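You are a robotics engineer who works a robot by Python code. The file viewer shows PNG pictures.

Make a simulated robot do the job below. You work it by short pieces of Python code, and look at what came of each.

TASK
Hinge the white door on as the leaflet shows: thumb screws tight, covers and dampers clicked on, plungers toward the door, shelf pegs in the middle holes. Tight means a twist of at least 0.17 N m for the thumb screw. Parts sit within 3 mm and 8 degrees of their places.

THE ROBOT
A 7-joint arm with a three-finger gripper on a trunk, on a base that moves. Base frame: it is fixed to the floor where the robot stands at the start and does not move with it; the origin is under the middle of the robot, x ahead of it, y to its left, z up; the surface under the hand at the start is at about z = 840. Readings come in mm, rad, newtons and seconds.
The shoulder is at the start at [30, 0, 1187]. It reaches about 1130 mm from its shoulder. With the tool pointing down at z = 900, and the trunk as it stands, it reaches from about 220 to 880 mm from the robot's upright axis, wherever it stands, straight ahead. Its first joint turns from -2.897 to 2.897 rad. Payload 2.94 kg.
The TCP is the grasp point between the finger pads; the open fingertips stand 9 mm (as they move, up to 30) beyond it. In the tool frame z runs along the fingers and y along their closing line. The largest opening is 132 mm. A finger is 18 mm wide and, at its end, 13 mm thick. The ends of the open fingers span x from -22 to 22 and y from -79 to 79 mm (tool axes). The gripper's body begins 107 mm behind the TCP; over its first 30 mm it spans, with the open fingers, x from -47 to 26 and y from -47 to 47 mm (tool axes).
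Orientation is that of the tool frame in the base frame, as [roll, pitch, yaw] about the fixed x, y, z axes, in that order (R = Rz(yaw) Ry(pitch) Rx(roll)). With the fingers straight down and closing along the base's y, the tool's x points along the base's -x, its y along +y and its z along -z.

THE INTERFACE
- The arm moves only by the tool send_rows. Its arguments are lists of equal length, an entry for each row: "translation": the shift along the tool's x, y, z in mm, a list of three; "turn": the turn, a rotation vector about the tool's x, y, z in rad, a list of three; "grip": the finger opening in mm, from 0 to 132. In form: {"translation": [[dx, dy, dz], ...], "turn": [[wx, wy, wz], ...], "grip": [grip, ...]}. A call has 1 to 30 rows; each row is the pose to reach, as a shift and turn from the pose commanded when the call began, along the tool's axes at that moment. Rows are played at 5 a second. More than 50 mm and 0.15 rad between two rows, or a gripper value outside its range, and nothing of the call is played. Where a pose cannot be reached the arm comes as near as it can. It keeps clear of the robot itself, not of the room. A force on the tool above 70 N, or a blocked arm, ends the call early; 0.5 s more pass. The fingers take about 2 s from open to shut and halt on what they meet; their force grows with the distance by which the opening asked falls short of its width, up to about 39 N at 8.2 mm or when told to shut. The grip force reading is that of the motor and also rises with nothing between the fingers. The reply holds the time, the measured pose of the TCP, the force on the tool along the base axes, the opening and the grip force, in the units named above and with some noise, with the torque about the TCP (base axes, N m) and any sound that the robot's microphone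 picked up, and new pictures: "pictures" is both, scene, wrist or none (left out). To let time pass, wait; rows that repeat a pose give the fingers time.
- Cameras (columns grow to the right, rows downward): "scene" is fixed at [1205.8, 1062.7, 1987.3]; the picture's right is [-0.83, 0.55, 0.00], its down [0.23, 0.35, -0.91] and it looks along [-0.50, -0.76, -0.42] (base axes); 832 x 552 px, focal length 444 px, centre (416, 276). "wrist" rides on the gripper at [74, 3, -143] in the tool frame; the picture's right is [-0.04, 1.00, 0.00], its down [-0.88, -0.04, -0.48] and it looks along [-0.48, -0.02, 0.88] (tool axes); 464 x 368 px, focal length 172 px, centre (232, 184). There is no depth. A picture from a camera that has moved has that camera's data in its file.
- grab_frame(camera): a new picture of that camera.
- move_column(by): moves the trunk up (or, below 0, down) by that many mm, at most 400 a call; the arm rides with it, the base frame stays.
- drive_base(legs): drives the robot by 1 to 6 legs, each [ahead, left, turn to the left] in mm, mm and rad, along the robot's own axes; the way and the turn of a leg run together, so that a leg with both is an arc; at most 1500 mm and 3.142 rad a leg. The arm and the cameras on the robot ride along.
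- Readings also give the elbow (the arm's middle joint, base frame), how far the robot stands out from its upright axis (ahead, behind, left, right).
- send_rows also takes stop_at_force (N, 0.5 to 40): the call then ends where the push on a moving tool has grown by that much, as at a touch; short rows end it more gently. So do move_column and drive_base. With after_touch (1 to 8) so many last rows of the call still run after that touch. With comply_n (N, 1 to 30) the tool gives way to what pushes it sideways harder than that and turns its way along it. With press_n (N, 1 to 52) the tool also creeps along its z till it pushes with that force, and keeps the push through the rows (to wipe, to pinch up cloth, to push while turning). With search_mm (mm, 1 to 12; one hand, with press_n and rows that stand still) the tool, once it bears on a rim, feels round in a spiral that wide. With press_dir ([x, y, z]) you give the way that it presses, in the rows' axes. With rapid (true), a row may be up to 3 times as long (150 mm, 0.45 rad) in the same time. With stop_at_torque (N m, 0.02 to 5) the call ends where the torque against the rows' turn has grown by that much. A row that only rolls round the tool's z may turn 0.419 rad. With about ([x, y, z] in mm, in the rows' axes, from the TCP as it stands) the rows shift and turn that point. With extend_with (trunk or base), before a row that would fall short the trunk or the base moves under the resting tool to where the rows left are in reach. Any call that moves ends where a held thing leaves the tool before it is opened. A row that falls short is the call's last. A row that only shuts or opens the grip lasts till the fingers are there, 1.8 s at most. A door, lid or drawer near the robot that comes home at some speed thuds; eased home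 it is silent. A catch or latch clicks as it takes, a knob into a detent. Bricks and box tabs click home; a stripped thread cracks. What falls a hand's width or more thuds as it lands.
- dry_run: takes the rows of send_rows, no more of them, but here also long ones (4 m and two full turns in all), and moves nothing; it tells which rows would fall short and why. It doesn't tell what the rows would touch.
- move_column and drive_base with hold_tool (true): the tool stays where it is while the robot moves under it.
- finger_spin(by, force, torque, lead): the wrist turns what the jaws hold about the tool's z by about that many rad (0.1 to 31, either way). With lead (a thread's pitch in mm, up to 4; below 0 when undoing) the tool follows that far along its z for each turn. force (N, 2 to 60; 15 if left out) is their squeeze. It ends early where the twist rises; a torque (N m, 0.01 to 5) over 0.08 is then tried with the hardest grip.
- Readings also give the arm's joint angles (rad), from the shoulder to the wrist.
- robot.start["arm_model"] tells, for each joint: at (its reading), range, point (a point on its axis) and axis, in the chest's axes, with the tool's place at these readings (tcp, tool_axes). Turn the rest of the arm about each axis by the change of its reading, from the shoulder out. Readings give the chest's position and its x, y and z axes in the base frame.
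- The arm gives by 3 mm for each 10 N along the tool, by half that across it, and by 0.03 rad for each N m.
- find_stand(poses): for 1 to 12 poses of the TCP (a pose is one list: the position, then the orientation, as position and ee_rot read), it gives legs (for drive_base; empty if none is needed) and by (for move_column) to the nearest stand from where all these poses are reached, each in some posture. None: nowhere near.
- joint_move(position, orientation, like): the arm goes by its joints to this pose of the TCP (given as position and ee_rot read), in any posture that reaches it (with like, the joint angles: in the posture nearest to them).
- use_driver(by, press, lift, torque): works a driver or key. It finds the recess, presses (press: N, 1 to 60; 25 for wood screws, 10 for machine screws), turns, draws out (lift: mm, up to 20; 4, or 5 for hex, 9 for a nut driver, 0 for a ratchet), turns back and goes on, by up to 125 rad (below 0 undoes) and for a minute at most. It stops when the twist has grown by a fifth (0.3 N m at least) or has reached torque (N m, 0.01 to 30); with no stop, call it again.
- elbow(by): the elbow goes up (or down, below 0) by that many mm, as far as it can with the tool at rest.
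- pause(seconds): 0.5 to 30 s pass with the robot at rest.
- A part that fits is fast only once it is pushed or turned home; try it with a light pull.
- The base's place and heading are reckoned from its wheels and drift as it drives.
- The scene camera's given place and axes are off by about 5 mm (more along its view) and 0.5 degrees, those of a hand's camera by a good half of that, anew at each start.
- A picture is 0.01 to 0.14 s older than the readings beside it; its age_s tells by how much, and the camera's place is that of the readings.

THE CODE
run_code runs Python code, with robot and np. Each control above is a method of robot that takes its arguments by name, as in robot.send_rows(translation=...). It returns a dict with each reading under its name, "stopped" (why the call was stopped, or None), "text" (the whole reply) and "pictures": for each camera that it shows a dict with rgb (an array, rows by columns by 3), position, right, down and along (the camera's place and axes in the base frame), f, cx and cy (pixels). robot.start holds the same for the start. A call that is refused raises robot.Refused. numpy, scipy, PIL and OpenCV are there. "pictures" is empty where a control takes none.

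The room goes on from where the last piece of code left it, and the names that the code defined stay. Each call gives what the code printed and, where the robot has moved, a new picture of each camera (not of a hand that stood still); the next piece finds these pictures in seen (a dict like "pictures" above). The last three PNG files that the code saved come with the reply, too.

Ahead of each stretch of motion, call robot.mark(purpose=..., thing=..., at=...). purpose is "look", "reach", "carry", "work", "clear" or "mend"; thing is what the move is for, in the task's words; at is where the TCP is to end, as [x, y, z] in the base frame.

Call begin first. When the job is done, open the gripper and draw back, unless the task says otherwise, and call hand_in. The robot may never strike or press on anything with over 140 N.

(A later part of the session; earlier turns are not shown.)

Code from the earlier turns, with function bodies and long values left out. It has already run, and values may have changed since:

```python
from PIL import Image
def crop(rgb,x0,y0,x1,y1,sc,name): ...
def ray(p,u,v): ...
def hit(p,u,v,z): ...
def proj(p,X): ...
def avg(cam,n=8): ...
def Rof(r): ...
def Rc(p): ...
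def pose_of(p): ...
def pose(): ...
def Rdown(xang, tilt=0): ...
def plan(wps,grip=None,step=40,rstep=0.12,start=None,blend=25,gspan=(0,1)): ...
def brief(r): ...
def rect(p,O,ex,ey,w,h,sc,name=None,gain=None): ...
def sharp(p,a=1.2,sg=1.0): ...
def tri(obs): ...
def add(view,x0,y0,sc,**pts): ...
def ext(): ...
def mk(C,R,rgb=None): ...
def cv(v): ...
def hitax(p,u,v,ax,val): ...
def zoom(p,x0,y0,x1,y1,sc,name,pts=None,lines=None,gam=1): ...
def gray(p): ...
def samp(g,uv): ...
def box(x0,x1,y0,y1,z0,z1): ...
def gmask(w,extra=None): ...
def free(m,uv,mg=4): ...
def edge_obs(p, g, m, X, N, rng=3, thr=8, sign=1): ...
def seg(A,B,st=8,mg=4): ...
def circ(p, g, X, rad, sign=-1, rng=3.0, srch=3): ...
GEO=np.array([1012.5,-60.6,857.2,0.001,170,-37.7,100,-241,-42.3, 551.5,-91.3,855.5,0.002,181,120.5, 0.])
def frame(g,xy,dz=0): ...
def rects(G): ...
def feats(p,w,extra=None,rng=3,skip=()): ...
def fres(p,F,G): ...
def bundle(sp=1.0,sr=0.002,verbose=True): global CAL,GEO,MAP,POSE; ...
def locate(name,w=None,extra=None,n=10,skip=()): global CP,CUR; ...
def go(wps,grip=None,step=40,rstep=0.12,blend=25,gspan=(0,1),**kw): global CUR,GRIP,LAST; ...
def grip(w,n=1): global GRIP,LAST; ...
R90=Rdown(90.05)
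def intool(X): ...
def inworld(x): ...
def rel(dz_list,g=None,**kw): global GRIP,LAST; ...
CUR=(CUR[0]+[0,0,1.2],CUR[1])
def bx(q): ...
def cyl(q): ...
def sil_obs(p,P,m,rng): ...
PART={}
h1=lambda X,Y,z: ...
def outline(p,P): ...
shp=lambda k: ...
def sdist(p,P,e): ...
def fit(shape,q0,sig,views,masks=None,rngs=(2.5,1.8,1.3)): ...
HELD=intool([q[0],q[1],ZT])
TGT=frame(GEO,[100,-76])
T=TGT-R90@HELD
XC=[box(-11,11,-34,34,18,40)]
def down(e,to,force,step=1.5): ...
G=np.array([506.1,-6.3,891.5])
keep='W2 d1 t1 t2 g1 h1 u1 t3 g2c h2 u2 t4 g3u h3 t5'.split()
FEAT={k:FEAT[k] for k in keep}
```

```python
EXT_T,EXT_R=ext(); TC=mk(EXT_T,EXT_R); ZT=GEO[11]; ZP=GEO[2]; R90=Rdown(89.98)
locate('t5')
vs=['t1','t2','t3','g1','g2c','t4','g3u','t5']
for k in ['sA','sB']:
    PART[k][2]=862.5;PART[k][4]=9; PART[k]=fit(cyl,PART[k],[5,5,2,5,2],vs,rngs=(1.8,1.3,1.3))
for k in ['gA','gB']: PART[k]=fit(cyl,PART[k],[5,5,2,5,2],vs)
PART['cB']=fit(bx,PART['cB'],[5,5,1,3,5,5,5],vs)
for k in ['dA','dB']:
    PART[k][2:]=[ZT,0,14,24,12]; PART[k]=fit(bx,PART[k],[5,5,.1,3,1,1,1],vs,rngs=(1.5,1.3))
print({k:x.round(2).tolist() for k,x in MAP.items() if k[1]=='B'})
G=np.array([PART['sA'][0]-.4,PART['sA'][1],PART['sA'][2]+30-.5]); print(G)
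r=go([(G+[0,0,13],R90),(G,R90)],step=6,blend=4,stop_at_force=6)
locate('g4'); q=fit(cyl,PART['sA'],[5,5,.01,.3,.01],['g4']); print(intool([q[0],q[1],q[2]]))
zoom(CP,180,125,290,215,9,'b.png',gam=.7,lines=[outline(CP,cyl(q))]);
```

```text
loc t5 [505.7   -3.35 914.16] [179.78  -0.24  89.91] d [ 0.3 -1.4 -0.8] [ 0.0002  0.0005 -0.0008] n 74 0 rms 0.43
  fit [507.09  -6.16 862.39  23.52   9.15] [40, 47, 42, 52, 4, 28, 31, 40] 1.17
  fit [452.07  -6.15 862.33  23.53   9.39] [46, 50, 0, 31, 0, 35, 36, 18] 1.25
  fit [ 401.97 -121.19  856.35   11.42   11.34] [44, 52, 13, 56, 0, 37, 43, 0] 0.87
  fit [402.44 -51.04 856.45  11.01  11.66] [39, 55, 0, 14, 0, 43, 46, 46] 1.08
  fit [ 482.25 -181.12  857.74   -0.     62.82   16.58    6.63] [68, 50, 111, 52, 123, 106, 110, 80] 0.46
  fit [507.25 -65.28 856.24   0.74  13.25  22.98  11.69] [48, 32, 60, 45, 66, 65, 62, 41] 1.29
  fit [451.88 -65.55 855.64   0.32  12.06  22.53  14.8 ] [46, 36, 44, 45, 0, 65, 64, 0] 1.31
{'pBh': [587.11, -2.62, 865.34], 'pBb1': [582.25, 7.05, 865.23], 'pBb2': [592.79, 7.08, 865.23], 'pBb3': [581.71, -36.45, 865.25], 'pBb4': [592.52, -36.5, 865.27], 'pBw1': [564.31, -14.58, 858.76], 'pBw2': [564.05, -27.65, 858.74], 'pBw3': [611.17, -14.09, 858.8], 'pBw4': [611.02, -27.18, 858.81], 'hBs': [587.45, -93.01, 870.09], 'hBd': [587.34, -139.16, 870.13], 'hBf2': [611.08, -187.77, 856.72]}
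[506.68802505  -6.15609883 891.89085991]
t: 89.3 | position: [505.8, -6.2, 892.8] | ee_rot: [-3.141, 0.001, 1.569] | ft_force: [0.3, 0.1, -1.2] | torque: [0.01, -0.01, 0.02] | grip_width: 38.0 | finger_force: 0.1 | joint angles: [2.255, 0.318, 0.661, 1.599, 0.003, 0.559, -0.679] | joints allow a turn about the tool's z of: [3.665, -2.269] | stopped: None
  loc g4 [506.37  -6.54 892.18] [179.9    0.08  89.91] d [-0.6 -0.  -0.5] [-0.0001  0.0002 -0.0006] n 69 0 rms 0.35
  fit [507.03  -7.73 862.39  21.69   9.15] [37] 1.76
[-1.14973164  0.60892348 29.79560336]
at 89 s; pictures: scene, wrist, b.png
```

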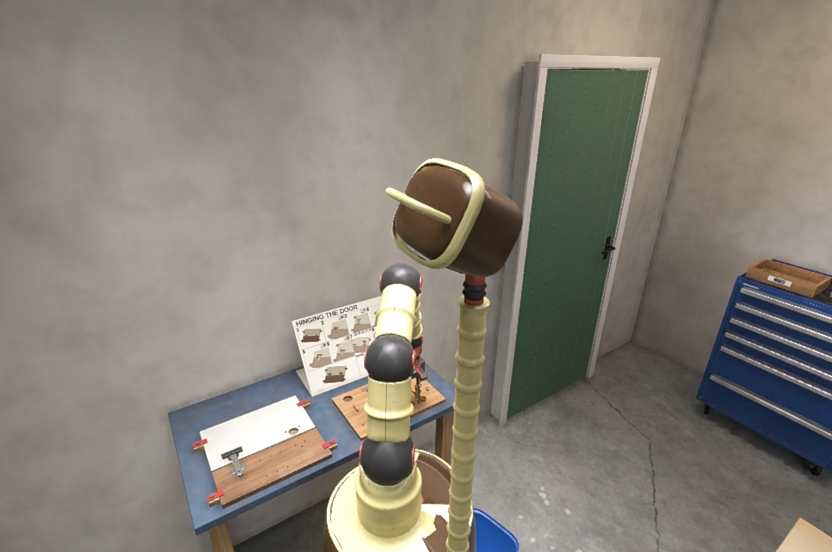

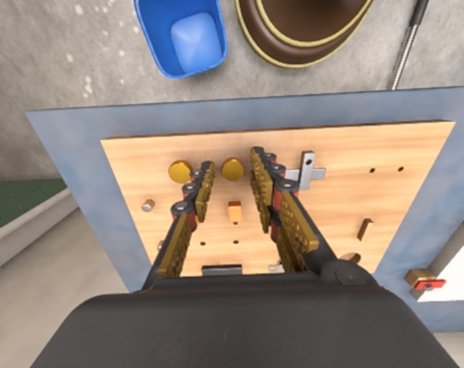

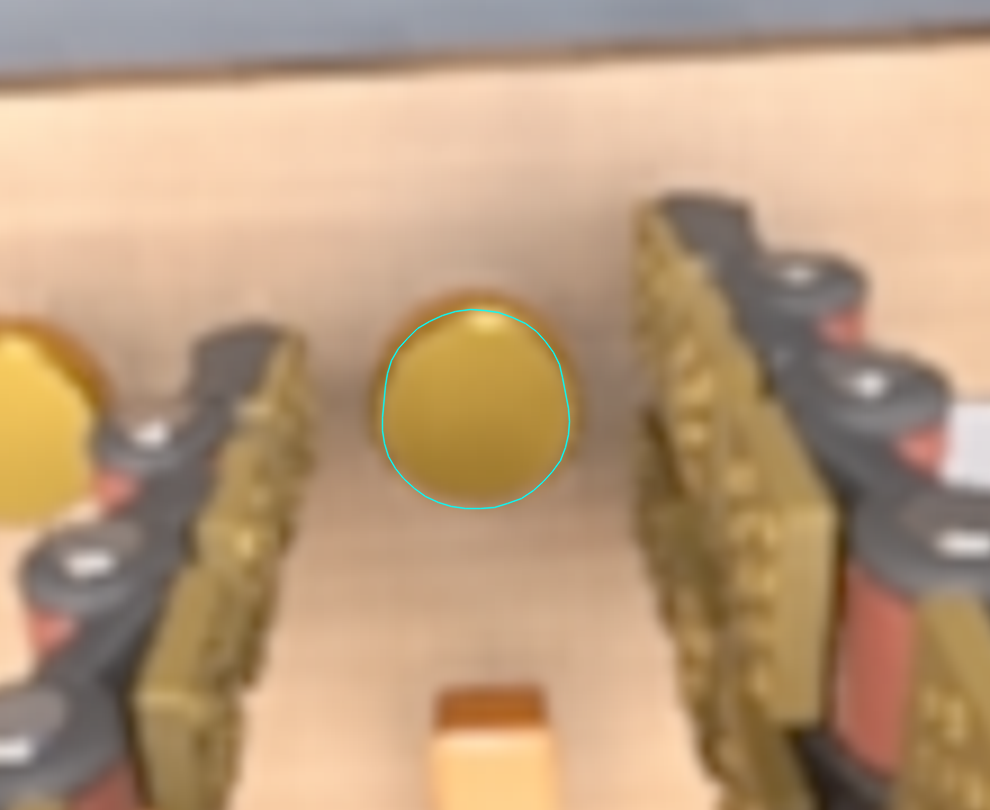

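```python
r=rel([-1.8,-1.8,-1.8],[32,22,14])
def blue(p): return dict(p,rgb=p['rgb'][...,[2,2,2]])
NM=np.zeros((368,464),bool)
locate('g4c'); q=fit(cyl,PART['sA'],[5,5,.01,.3,.01],[blue(cv('g4'))],[NM],rngs=(1.5,1.3)); print(intool(PART['sA'][:3]))
zoom(CP,180,125,290,215,9,'b.png',gam=.7,lines=[outline(CP,shp('sA'))]);
```

```text
t: 91.2 | position: [507.3, -6.3, 893.0] | ee_rot: [3.14, 0.0, 1.569] | ft_force: [-0.1, -0.1, 0.0] | mean force: [0.16, 0.24, 0.14] | torque: [-0.02, 0.0, -0.04] | grip_width: 23.5 | finger_force: 34.6 | joint angles: [2.255, 0.316, 0.661, 1.599, 0.003, 0.564, -0.679] | joints allow a turn about the tool's z of: [3.665, -2.269] | stopped: None
  loc g4c [507.04  -6.53 893.52] [179.76  -0.05  89.92] d [-0.2 -0.6 -1.1] [ 0.0001 -0.     -0.0005] n 72 0 rms 0.41
  fit [507.22  -6.46 862.39  23.89   9.15] [42] 1.42
[ 0.35170291 -0.08538081 31.12927893]
at 91 s; pictures: scene, wrist, b.png
```

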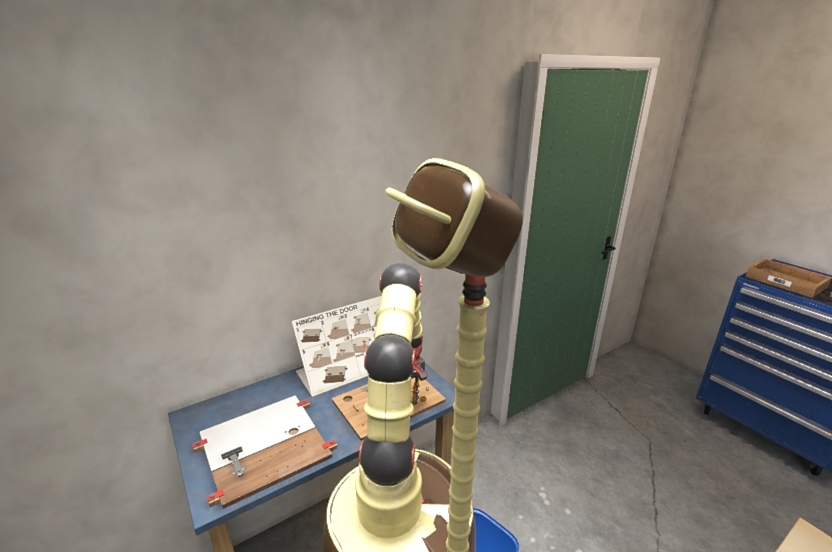

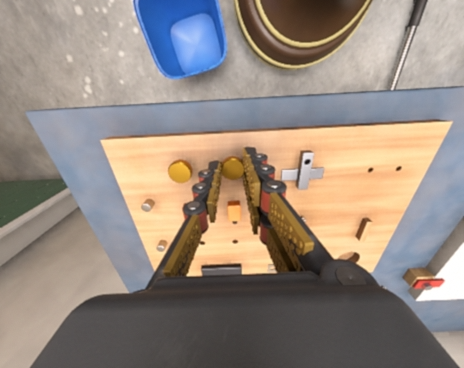

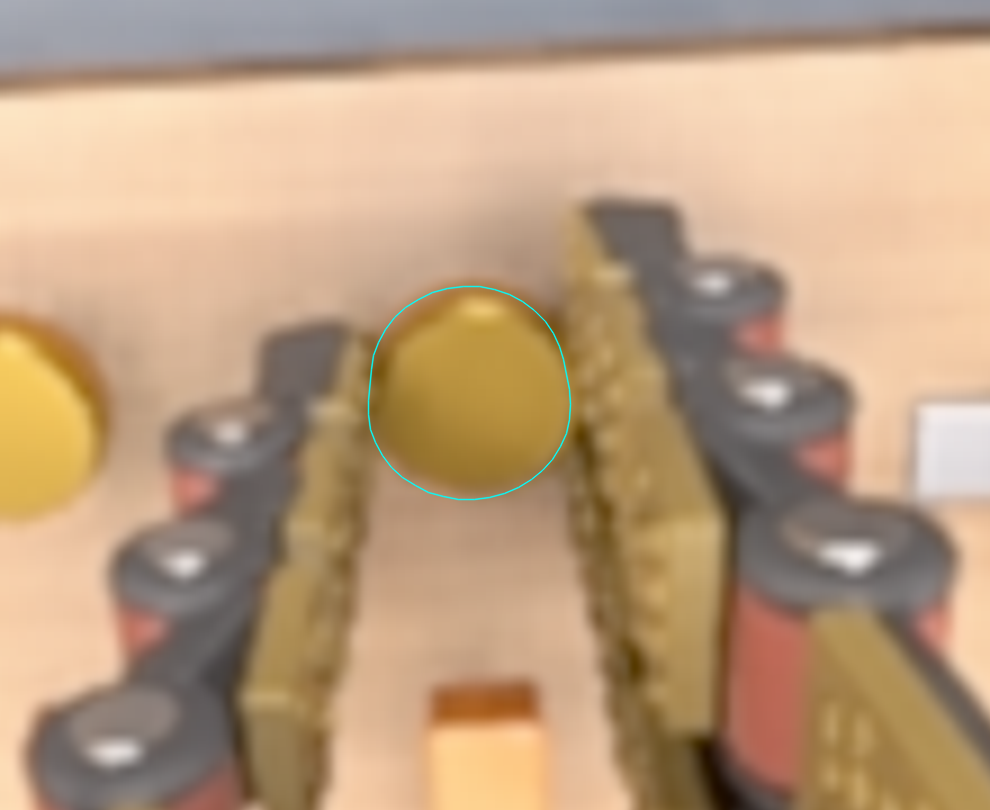

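```python
HELD=np.array([0.8,0.2,31.1])
TGT=frame(GEO,[100,18],14); T=TGT-R90@HELD; print(T)
robot.mark(purpose="carry",thing="thumb screw",at=T.tolist())
p0=CUR[0]
r=go([(p0+[0,0,22],None)],step=7)
r=go([(p0+[10,0,62],R90),(T+[-20,0,62],R90),(T+[0,-1,32],R90)],blend=20)
XS=[box(-13,13,-13,13,20,33)]
locate('h4',extra=XS); print(inworld(HELD)-TGT)
kn=lambda:cyl(np.r_[inworld(HELD),23.7,9.15])
zoom(CP,180,115,290,215,9,'a.png',gam=.7,pts=[TGT],lines=[outline(CP,kn())]);
S1=avg('scene',8); zoom(S1,205,425,275,490,12,'b.png');
```

```text
[1112.29895851  -43.86647779  903.50186557]
t: 92.5 | position: [508.5, -6.3, 913.7] | ee_rot: [3.14, 0.0, 1.569] | ft_force: [-0.1, 0.8, -0.4] | torque: [-0.01, 0.01, 0.01] | grip_width: 23.5 | finger_force: 34.7 | joint angles: [2.255, 0.283, 0.644, 1.613, 0.003, 0.599, -0.679] | joints allow a turn about the tool's z of: [3.665, -2.269] | stopped: None
t: 97.2 | position: [1112.5, -43.2, 930.6] | ee_rot: [-3.132, 0.003, 1.566] | ft_force: [-0.2, 0.0, -0.3] | torque: [0.0, -0.02, 0.01] | grip_width: 23.5 | finger_force: 34.5 | joint angles: [1.042, 0.241, 0.644, 1.641, -0.014, 0.618, 0.55] | joints allow a turn about the tool's z of: [2.443, -3.491] | stopped: None
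  loc h4 [1113.37  -43.18  930.71] [-179.51    0.07   89.86] d [-0.4  1.  -0.8] [ 0.0007 -0.0014 -0.0009] n 82 10 rms 0.43
[ 0.80837553  0.64418788 27.2030063 ]
at 97 s; pictures: scene, wrist, a.png, b.png
```

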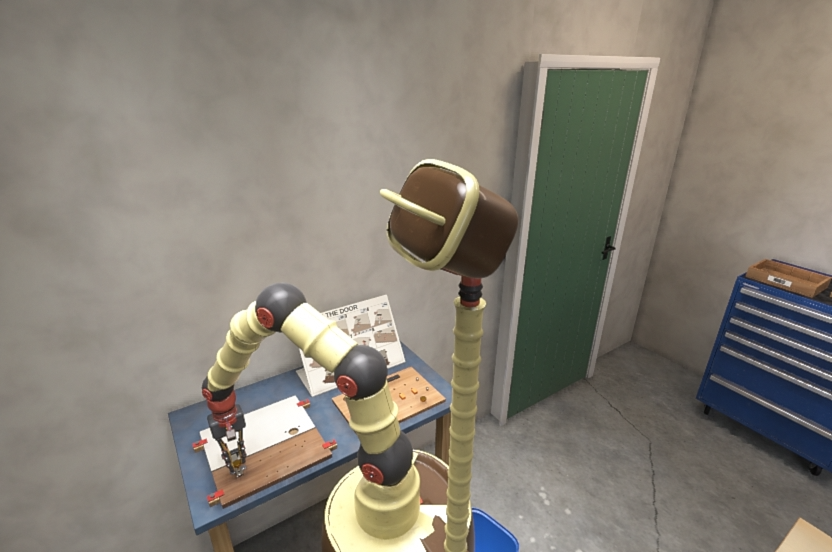

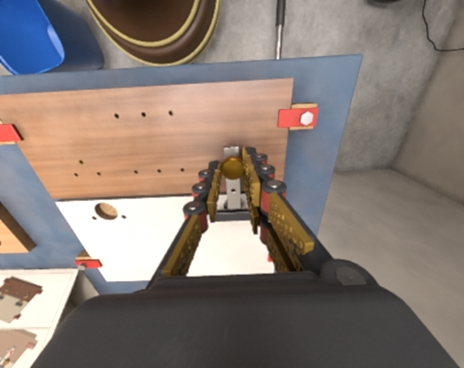

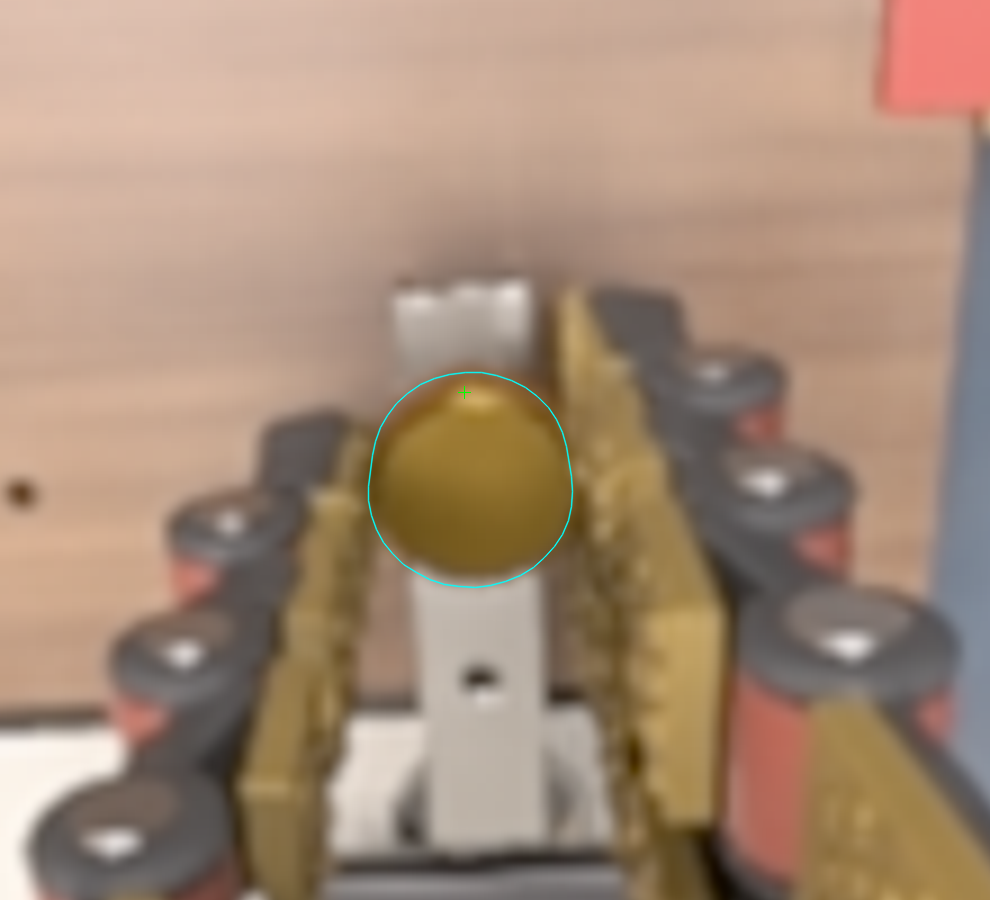

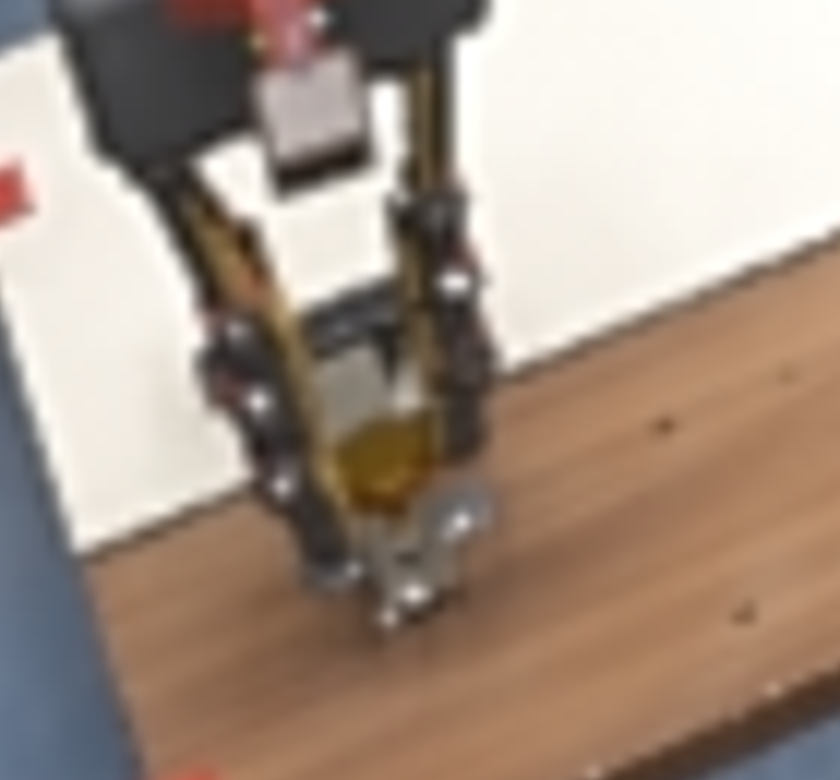

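```python
e=inworld(HELD+[0,0,20])-TGT+[0,0,20]; print(e)
r=down(e,1,4,step=2)
locate('h4b',extra=XS); print(inworld(HELD)-TGT, inworld(HELD+[0,0,20])-TGT)
zoom(CP,180,115,290,215,9,'a.png',gam=.7,pts=[TGT],lines=[outline(CP,kn())]);
```

```text
[ 0.63624485  0.6189374  27.20376298]
t: 100.3 | position: [1112.0, -43.1, 909.0] | ee_rot: [-3.132, 0.001, 1.569] | ft_force: [-0.8, 1.2, -0.9] | torque: [0.06, -0.05, 0.04] | grip_width: 23.5 | finger_force: 34.5 | joint angles: [1.045, 0.272, 0.66, 1.627, -0.012, 0.585, 0.545] | joints allow a turn about the tool's z of: [2.443, -3.491] | stopped in row 13: the force on the tool changed by as much as was asked; the commanded pose now lies on the row's line, as far along as the tool got | stopped: stopped in row 13: the force on the tool changed by as much as was asked; the commanded pose now lies on the row's line, as far along as the tool got
  loc h4b [1112.24  -44.32  910.17] [-179.54   -0.02   89.9 ] d [-0.4  0.5 -1. ] [ 0.0002 -0.0012  0.0006] n 73 10 rms 0.44
[-0.30371066 -0.43700211  6.6675265 ] [ -0.46426423  -0.42857189 -13.33182728]
at 100 s; pictures: scene, wrist, a.png
```

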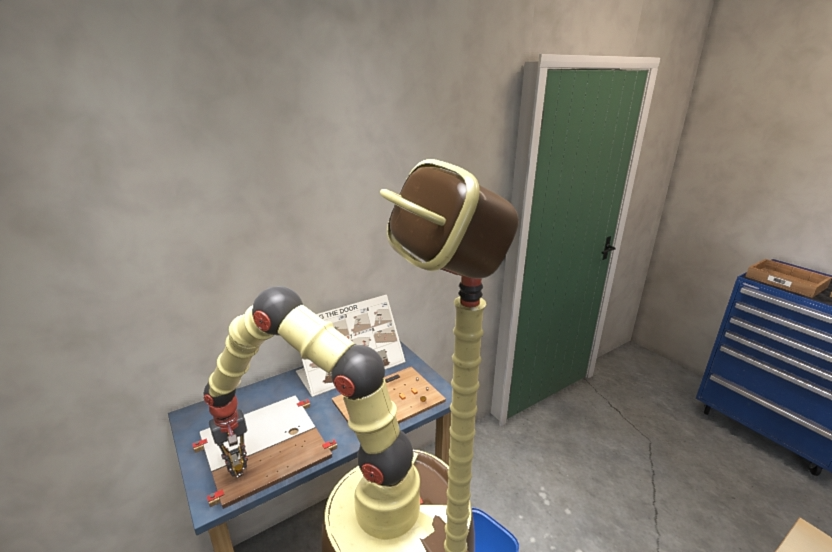

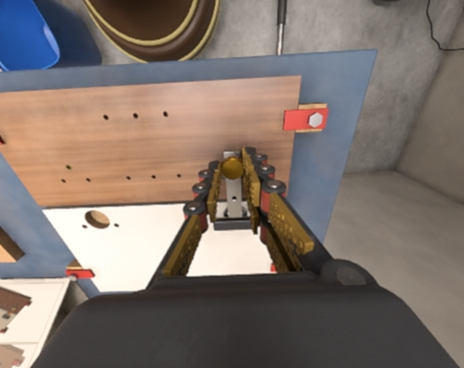

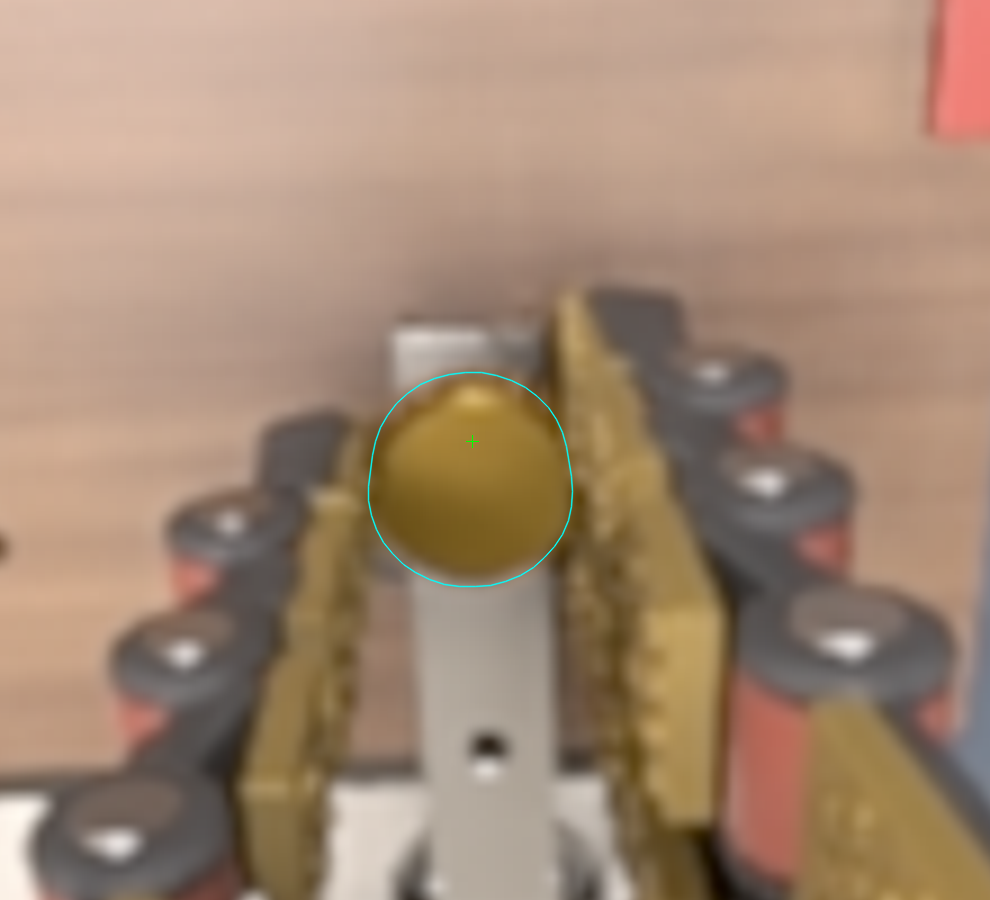

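```python
robot.mark(purpose="work",thing="thumb screw",at=T.tolist())
p=CUR[0]+[.25,.25,0]
r=go([(p+[0,0,-.3],None),(p+[0,0,-3.0],None)],step=1.2,blend=.2)
locate('h4c',extra=XS); print(inworld(HELD)-TGT, inworld(HELD+[0,0,20])-TGT)
```

```text
t: 101.4 | position: [1112.0, -43.1, 909.0] | ee_rot: [-3.133, 0.002, 1.566] | ft_force: [-1.8, 1.7, 6.0] | torque: [0.07, -0.03, -0.03] | grip_width: 23.5 | finger_force: 34.1 | joint angles: [1.044, 0.276, 0.658, 1.625, -0.014, 0.585, 0.546] | joints allow a turn about the tool's z of: [2.443, -3.491] | stopped: None
  loc h4c [1112.24  -44.3   910.13] [-179.54    0.02   89.88] d [-0.4  0.5 -1. ] [ 0.0002 -0.0012  0.0007] n 73 10 rms 0.43
[-0.30401749 -0.44068484  6.63012396] [ -0.46410138  -0.44754996 -13.36923418]
at 101 s; pictures: scene, wrist
```

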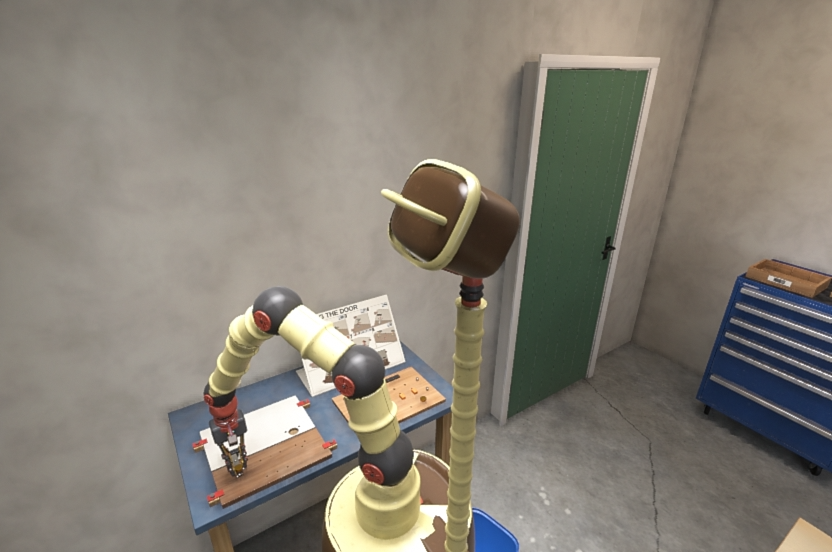

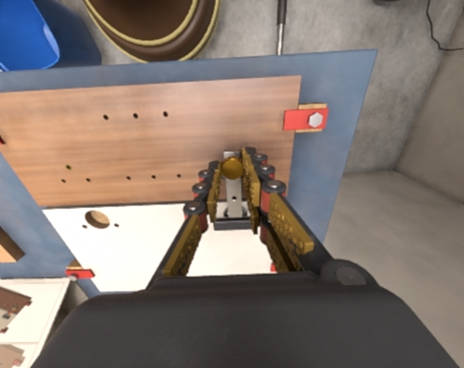

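```python
r=rel([-2.3])
r=robot.finger_spin(by=12.6,force=15,torque=0.25,lead=1.0); LAST=r; brief(r); GRIP=r['grip_width']
locate('h4d',extra=XS); print(CUR[0]-T)
zoom(CP,180,115,290,215,9,'a.png',gam=.7,pts=[TGT],lines=[outline(CP,cyl(np.r_[TGT+[0,0,4.6],23.7,9.15]))]);
```

```text
t: 101.8 | position: [1112.0, -43.1, 909.0] | ee_rot: [-3.133, 0.0, 1.566] | ft_force: [-0.9, 3.1, 3.1] | torque: [0.05, -0.06, -0.01] | grip_width: 23.5 | finger_force: 34.4 | joint angles: [1.045, 0.274, 0.658, 1.625, -0.014, 0.586, 0.545] | joints allow a turn about the tool's z of: [2.443, -3.491] | stopped: None
t: 134.4 | position: [1112.5, -44.6, 908.2] | ee_rot: [-3.117, 0.006, 1.535] | ft_force: [0.0, 0.6, -0.6] | mean force: [0.37, -0.11, 0.09] | torque: [-0.03, -0.01, 0.0] | grip_width: 35.4 | finger_force: 0.0 | joint angles: [1.035, 0.276, 0.658, 1.625, -0.044, 0.588, 0.611] | fingers rolled: 12.601 | strokes: 6 | stopped: None
  loc h4d [1112.68  -44.24  909.45] [-178.58    0.33   88.06] d [-0.8  0.6 -1.5] [ 0.001  -0.0005  0.0003] n 75 9 rms 0.52
[ 0.38156521 -0.37826709  5.94553974]
at 134 s; pictures: scene, wrist, a.png
```

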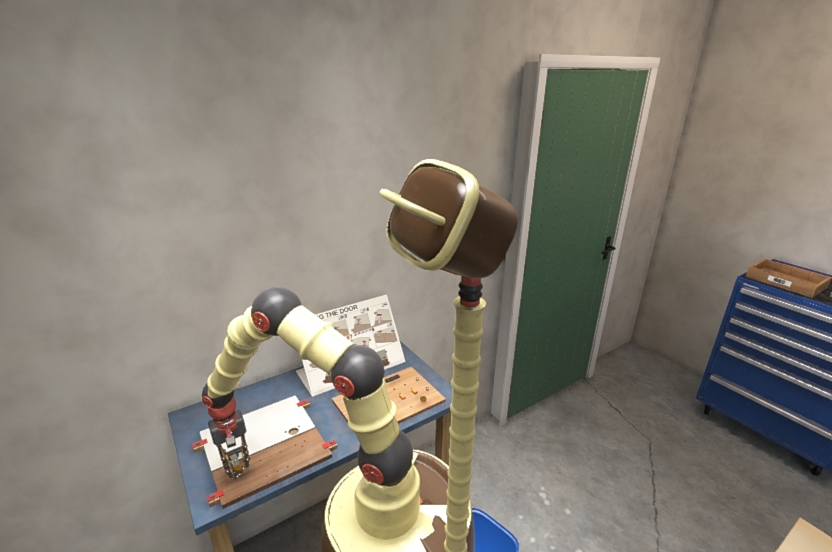

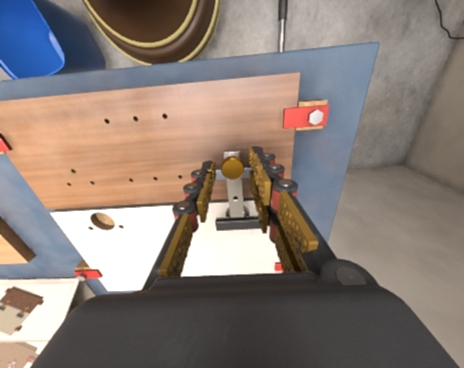

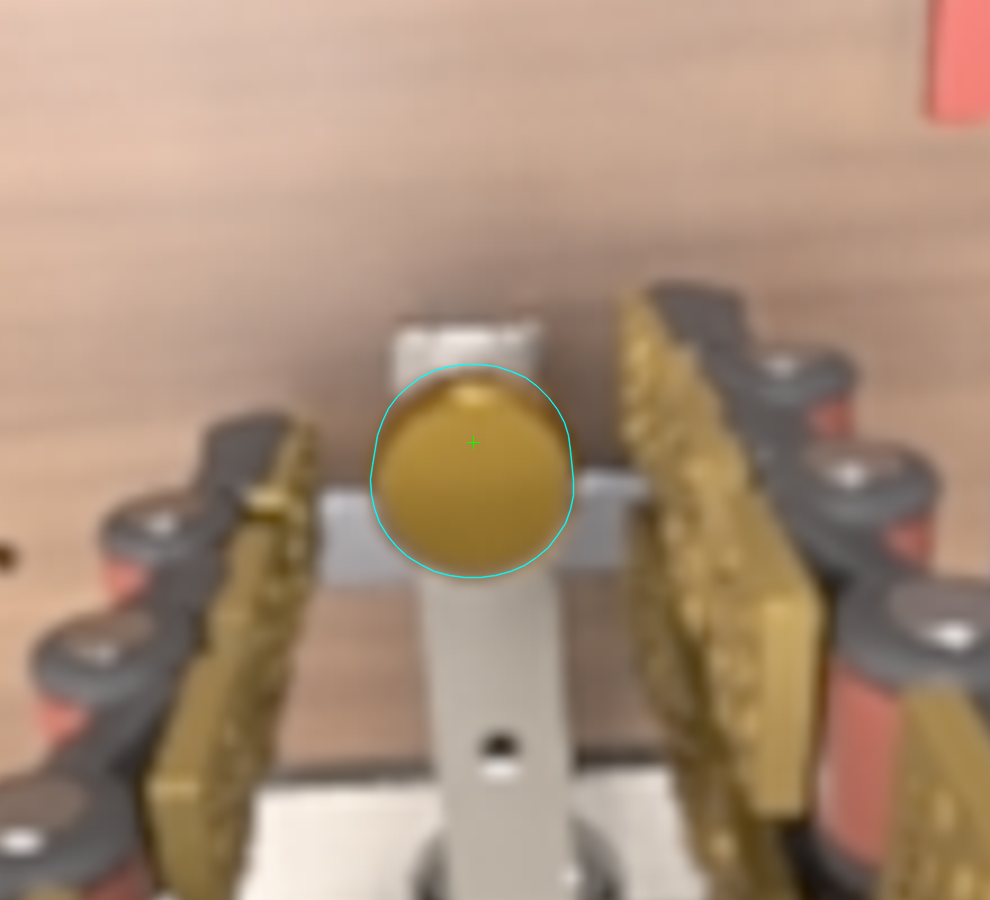

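```python
def knob_edges(p,c,z):
    # far edge (top face) and near edge (lower rim) along y, from the blue channel
    out=[]
    for sgn,zz in ((-1,z+9.15),(1,z)):
        vals=[]
        for a in np.radians(np.linspace(-35,35,9)):
            d=np.array([np.sin(a),sgn*np.cos(a),0]); rr=np.arange(8,16,.05); X=c+[0,0,zz]+rr[:,None]*d
            I=samp(p['rgb'][...,2],proj(p,X)); G_=np.gradient(I); w_=np.clip(G_-.5*G_.max(),0,None); vals.append(w_@rr/w_.sum())
        out.append(np.mean(vals).round(2))
    return out
for v,z in [('h4',27.2),('h4b',6.67),('h4c',6.63),('h4d',6.63)]: print(v,knob_edges(cv(v),TGT,z))
S2=avg('scene',8); zoom(S2,205,425,275,490,12,'b.png');
```

```text
h4 [np.float64(10.66), np.float64(11.6)]
h4b [np.float64(11.52), np.float64(11.59)]
h4c [np.float64(11.53), np.float64(11.53)]
h4d [np.float64(10.92), np.float64(11.86)]
at 134 s; pictures: b.png
```

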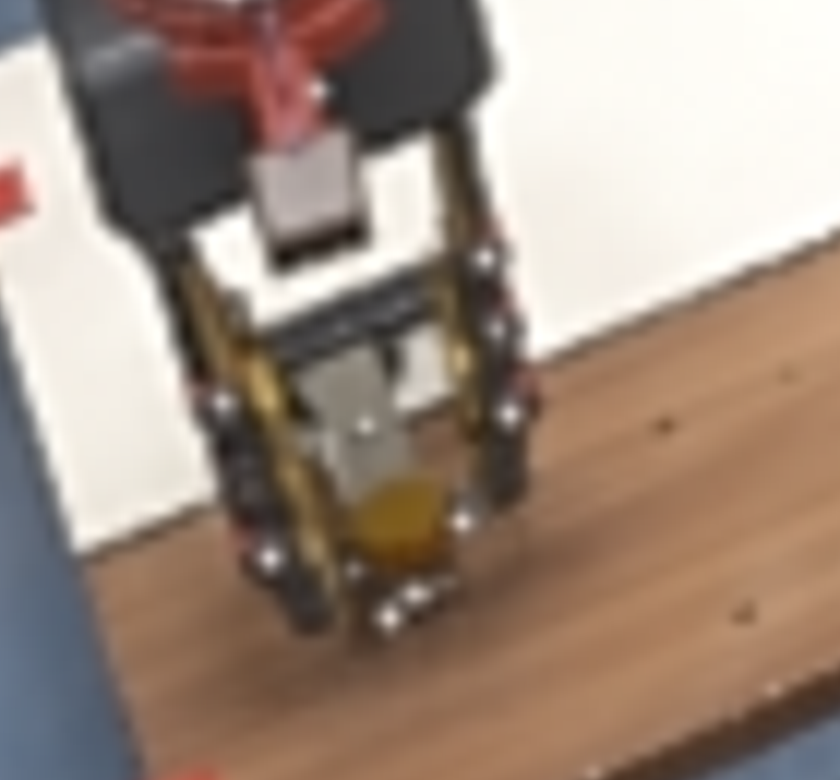

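```python
r=go([(T+[0,0,5.5],R90)],grip=30)
r=grip(18)
locate('h4e',extra=XS); print(CUR[0]-T,knob_edges(CP,TGT,6.63))
r=rel([-1.2,-2.4],stop_at_force=4)
locate('h4f',extra=XS); print(CUR[0]-T,knob_edges(CP,TGT,6.63))
```

```text
t: 135.6 | position: [1112.0, -43.9, 907.9] | ee_rot: [-3.14, 0.002, 1.568] | ft_force: [0.2, -0.5, 0.1] | torque: [-0.02, 0.01, 0.0] | grip_width: 29.7 | finger_force: 0.1 | joint angles: [1.045, 0.269, 0.661, 1.634, -0.003, 0.574, 0.534] | joints allow a turn about the tool's z of: [2.443, -3.491] | stopped: None
t: 136.6 | position: [1111.6, -44.2, 907.9] | ee_rot: [3.141, 0.002, 1.568] | ft_force: [0.1, 1.3, 0.1] | mean force: [-0.63, 0.11, 0.04] | torque: [0.0, 0.07, -0.01] | grip_width: 23.5 | finger_force: 22.2 | joint angles: [1.047, 0.269, 0.663, 1.634, -0.002, 0.572, 0.532] | joints allow a turn about the tool's z of: [2.443, -3.491] | stopped: None
  loc h4e [1112.04  -43.17  908.51] [179.98   0.05  89.92] d [-0.6 -1.   0.3] [ 0.0001 -0.0004  0.0008] n 71 10 rms 0.49
[-0.2578385   0.70117435  5.00668376] [np.float64(10.84), np.float64(12.44)]
t: 137.7 | position: [1111.5, -44.3, 907.9] | ee_rot: [3.141, 0.002, 1.568] | ft_force: [-0.9, 2.7, 0.5] | torque: [0.06, 0.11, -0.02] | grip_width: 23.5 | finger_force: 22.3 | joint angles: [1.049, 0.269, 0.663, 1.634, 0.002, 0.571, 0.529] | joints allow a turn about the tool's z of: [2.443, -3.491] | stopped in row 2: the force on the tool changed by as much as was asked; the commanded pose now lies on the row's line, as far along as the tool got | stopped: stopped in row 2: the force on the tool changed by as much as was asked; the commanded pose now lies on the row's line, as far along as the tool got
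  loc h4f [1111.96  -43.2   908.51] [179.89   0.07  89.91] d [-0.7 -0.9  0.2] [-0.0003 -0.0001  0.0011] n 71 10 rms 0.43
[-0.3432404   0.67106287  5.00346063] [np.float64(10.87), np.float64(12.26)]
at 138 s; pictures: scene, wrist
```

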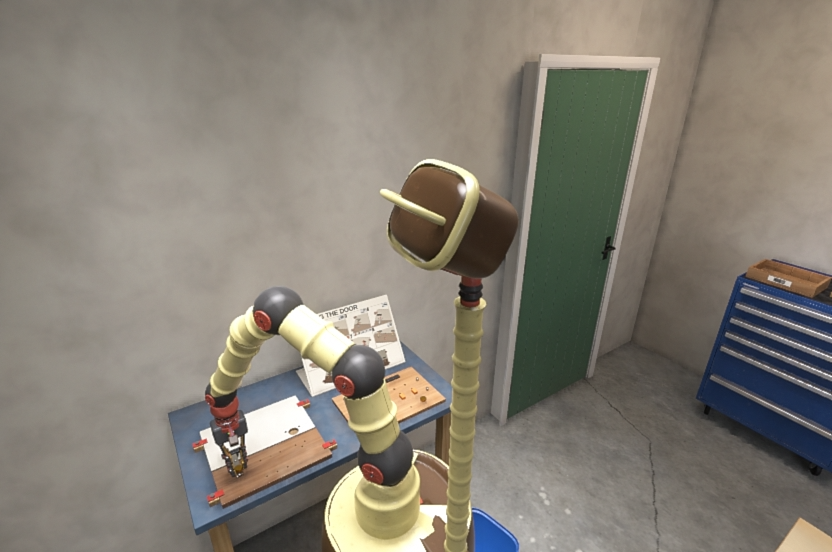

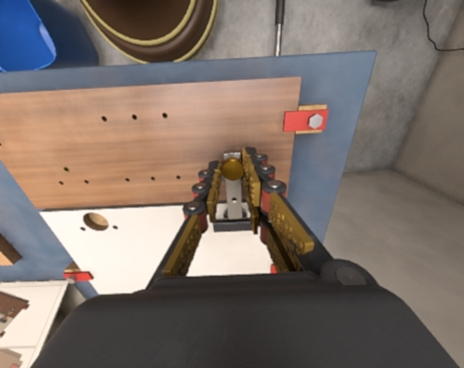

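```python
r=robot.finger_spin(by=22,force=15,torque=0.25,lead=1.0); LAST=r; brief(r); GRIP=r['grip_width']
locate('h4g',extra=XS); print(CUR[0]-T,knob_edges(CP,TGT,6.63),knob_edges(CP,TGT,2))
zoom(CP,180,115,290,215,9,'a.png',gam=.7,pts=[TGT],lines=[outline(CP,cyl(np.r_[TGT+[0,0,2],23.7,9.15]))]);
```

```text
t: 180.0 | position: [1113.5, -43.9, 905.5] | ee_rot: [-3.134, -0.005, -3.006] | ft_force: [0.7, -0.1, -0.6] | mean force: [-0.6, 1.06, -0.27] | torque: [0.0, -0.02, 0.0] | grip_width: 35.3 | finger_force: 0.1 | joint angles: [1.044, 0.281, 0.653, 1.641, -0.014, 0.559, -1.162] | fingers rolled: 12.933 | strokes: 8 | stopped: the twist at the wrist rose to the torque asked for | stopped: the twist at the wrist rose to the torque asked for
  loc h4g [1113.88  -43.68  905.14] [-179.5    -0.28 -172.24] d [1.1 0.7 0.4] [-0.     -0.0002  0.0004] n 45 6 rms 0.35
[1.58322987 0.18893799 1.63444397] [np.float64(12.4), np.float64(12.6)] [np.float64(12.75), np.float64(12.14)]
at 180 s; pictures: scene, wrist, a.png
```

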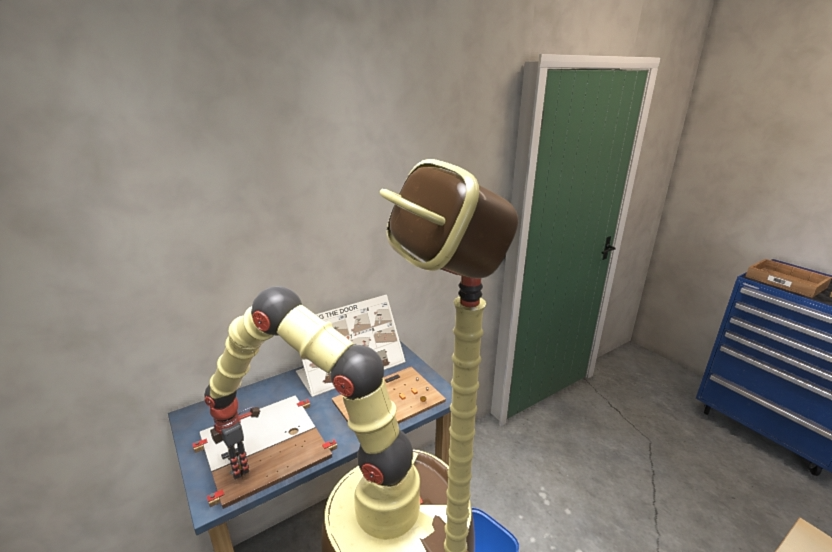

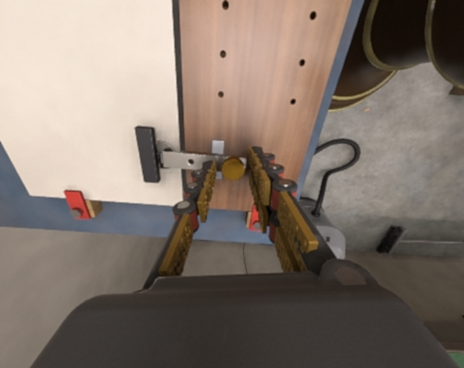

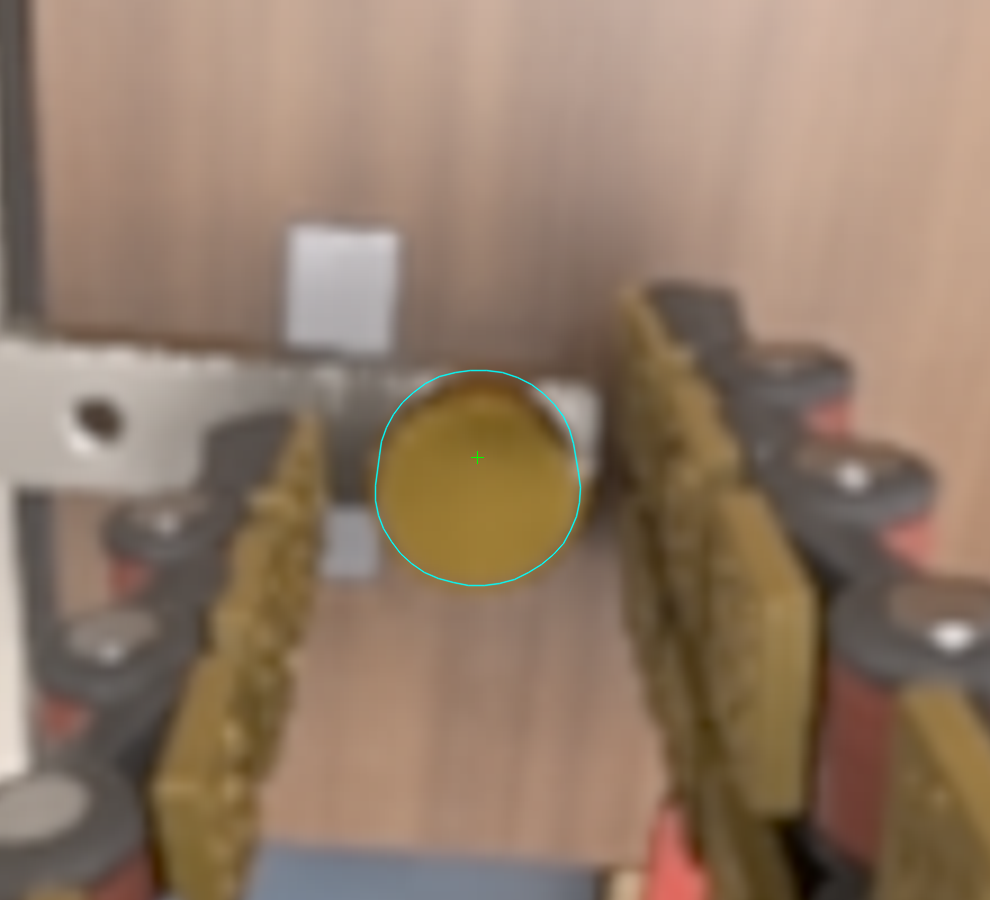

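```python
G=np.array([507.0,-65.3,887.8])
robot.mark(purpose="reach",thing="damper",at=G.tolist())
p0=CUR[0]
r=go([(p0+[0,0,30],None),(p0+[-40,0,50],Rdown(180)),(G+[25,0,60],R90),(G+[0,0,28],R90)],grip=28,gspan=(.25,.7),blend=15)
locate('t6'); zoom(CP,180,115,290,215,9,'b.png',gam=1,lines=[outline(CP,shp('dA'))]);
```

```text
t: 184.1 | position: [503.9, -63.6, 914.7] | ee_rot: [3.141, 0.001, 1.574] | ft_force: [1.2, 0.6, 1.0] | torque: [-0.02, 0.03, 0.01] | grip_width: 27.7 | finger_force: 0.2 | joint angles: [2.199, 0.391, 0.59, 1.494, 0.003, 0.665, -0.628] | joints allow a turn about the tool's z of: [3.491, -2.269] | stopped: None
  loc t6 [503.11 -64.17 914.17] [179.85   0.02  90.19] d [-0.4  1.4 -0.7] [-0.0008 -0.     -0.0016] n 82 0 rms 0.5
at 184 s; pictures: scene, wrist, b.png
```

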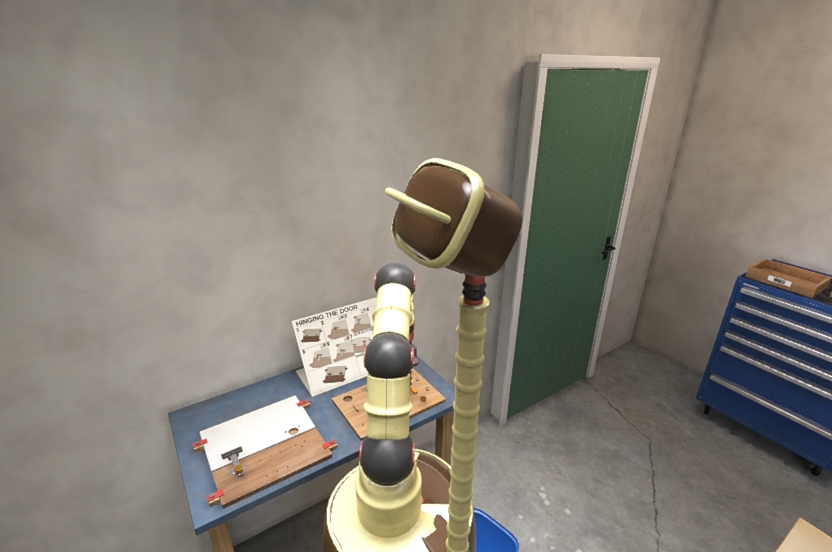

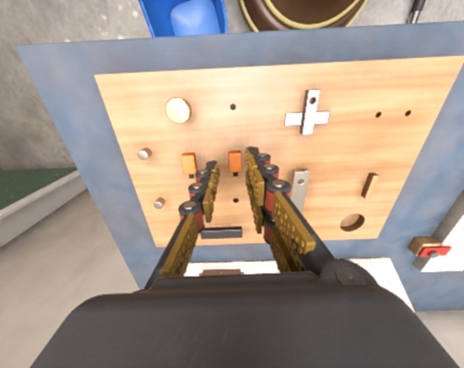

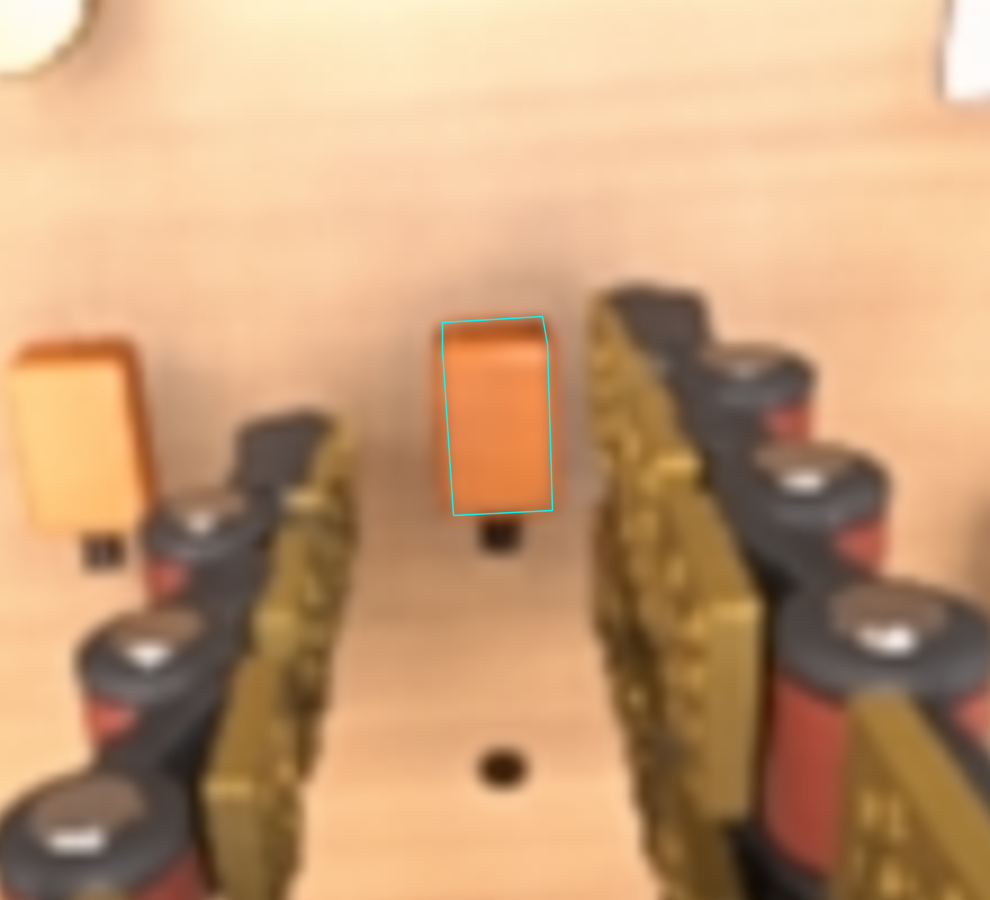

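```python
g_=gray(CP)
for X in [(507.1,-6.1),(506.2,-126.1),(666.5,-20.9),(698.5,-20.9)]: print(circ(CP,g_,[*X,ZT],3)[0])
G=np.array([507.1,-65.5,887.8])
r=go([(G+[0,0,16],R90),(G,R90)],step=6,blend=4,stop_at_force=6)
locate('g5')
r=grip(4)
locate('g5c'); q=fit(bx,[507.25,-65.4,ZT,0,14,24,12],[5,5,.01,3,1,1,.01],['g5','t6'],[NM,NM],rngs=(1.5,1.3))
a=zoom(cv('g5'),180,135,290,205,9,None,lines=[outline(cv('g5'),bx(q))])
b=zoom(CP,180,135,290,205,9,None,lines=[outline(CP,bx(q))]); Image.fromarray(np.vstack([a,b])).save('a.png')
```

```text
[507.07825493  -5.92276006 856.1960175 ]
[ 506.05931823 -125.94161016  856.1960175 ]
[666.40648014 -21.03219584 856.1960175 ]
[698.53271596 -20.91132962 856.1960175 ]
t: 186.5 | position: [511.0, -64.6, 887.9] | ee_rot: [3.14, 0.005, 1.566] | ft_force: [0.1, -0.2, 0.1] | torque: [-0.01, 0.02, -0.03] | grip_width: 27.7 | finger_force: 0.1 | joint angles: [2.189, 0.417, 0.611, 1.491, 0.005, 0.614, -0.611] | joints allow a turn about the tool's z of: [3.491, -2.269] | stopped: None
  loc g5 [510.02 -65.13 888.84] [179.98   0.3   89.68] d [-0.6 -0.5 -0.7] [0.     0.0009 0.0006] n 71 0 rms 0.32
t: 187.7 | position: [508.6, -64.9, 889.0] | ee_rot: [-3.14, 0.006, 1.565] | ft_force: [-3.5, 0.3, 0.9] | mean force: [-1.62, 0.31, 0.63] | torque: [0.03, 0.11, -0.02] | grip_width: 16.2 | finger_force: 39.0 | joint angles: [2.189, 0.417, 0.611, 1.491, 0.0, 0.614, -0.606] | joints allow a turn about the tool's z of: [3.491, -2.269] | stopped: None
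  loc g5c [508.29 -65.37 889.68] [-179.88    0.25   89.7 ] d [ 0.3  0.1 -0.4] [-0.      0.0001  0.0002] n 69 0 rms 0.27
  fit [506.92 -65.27 856.2    0.83  14.64  22.69  12.  ] [61, 54] 1.38
at 188 s; pictures: scene, wrist, a.png
```

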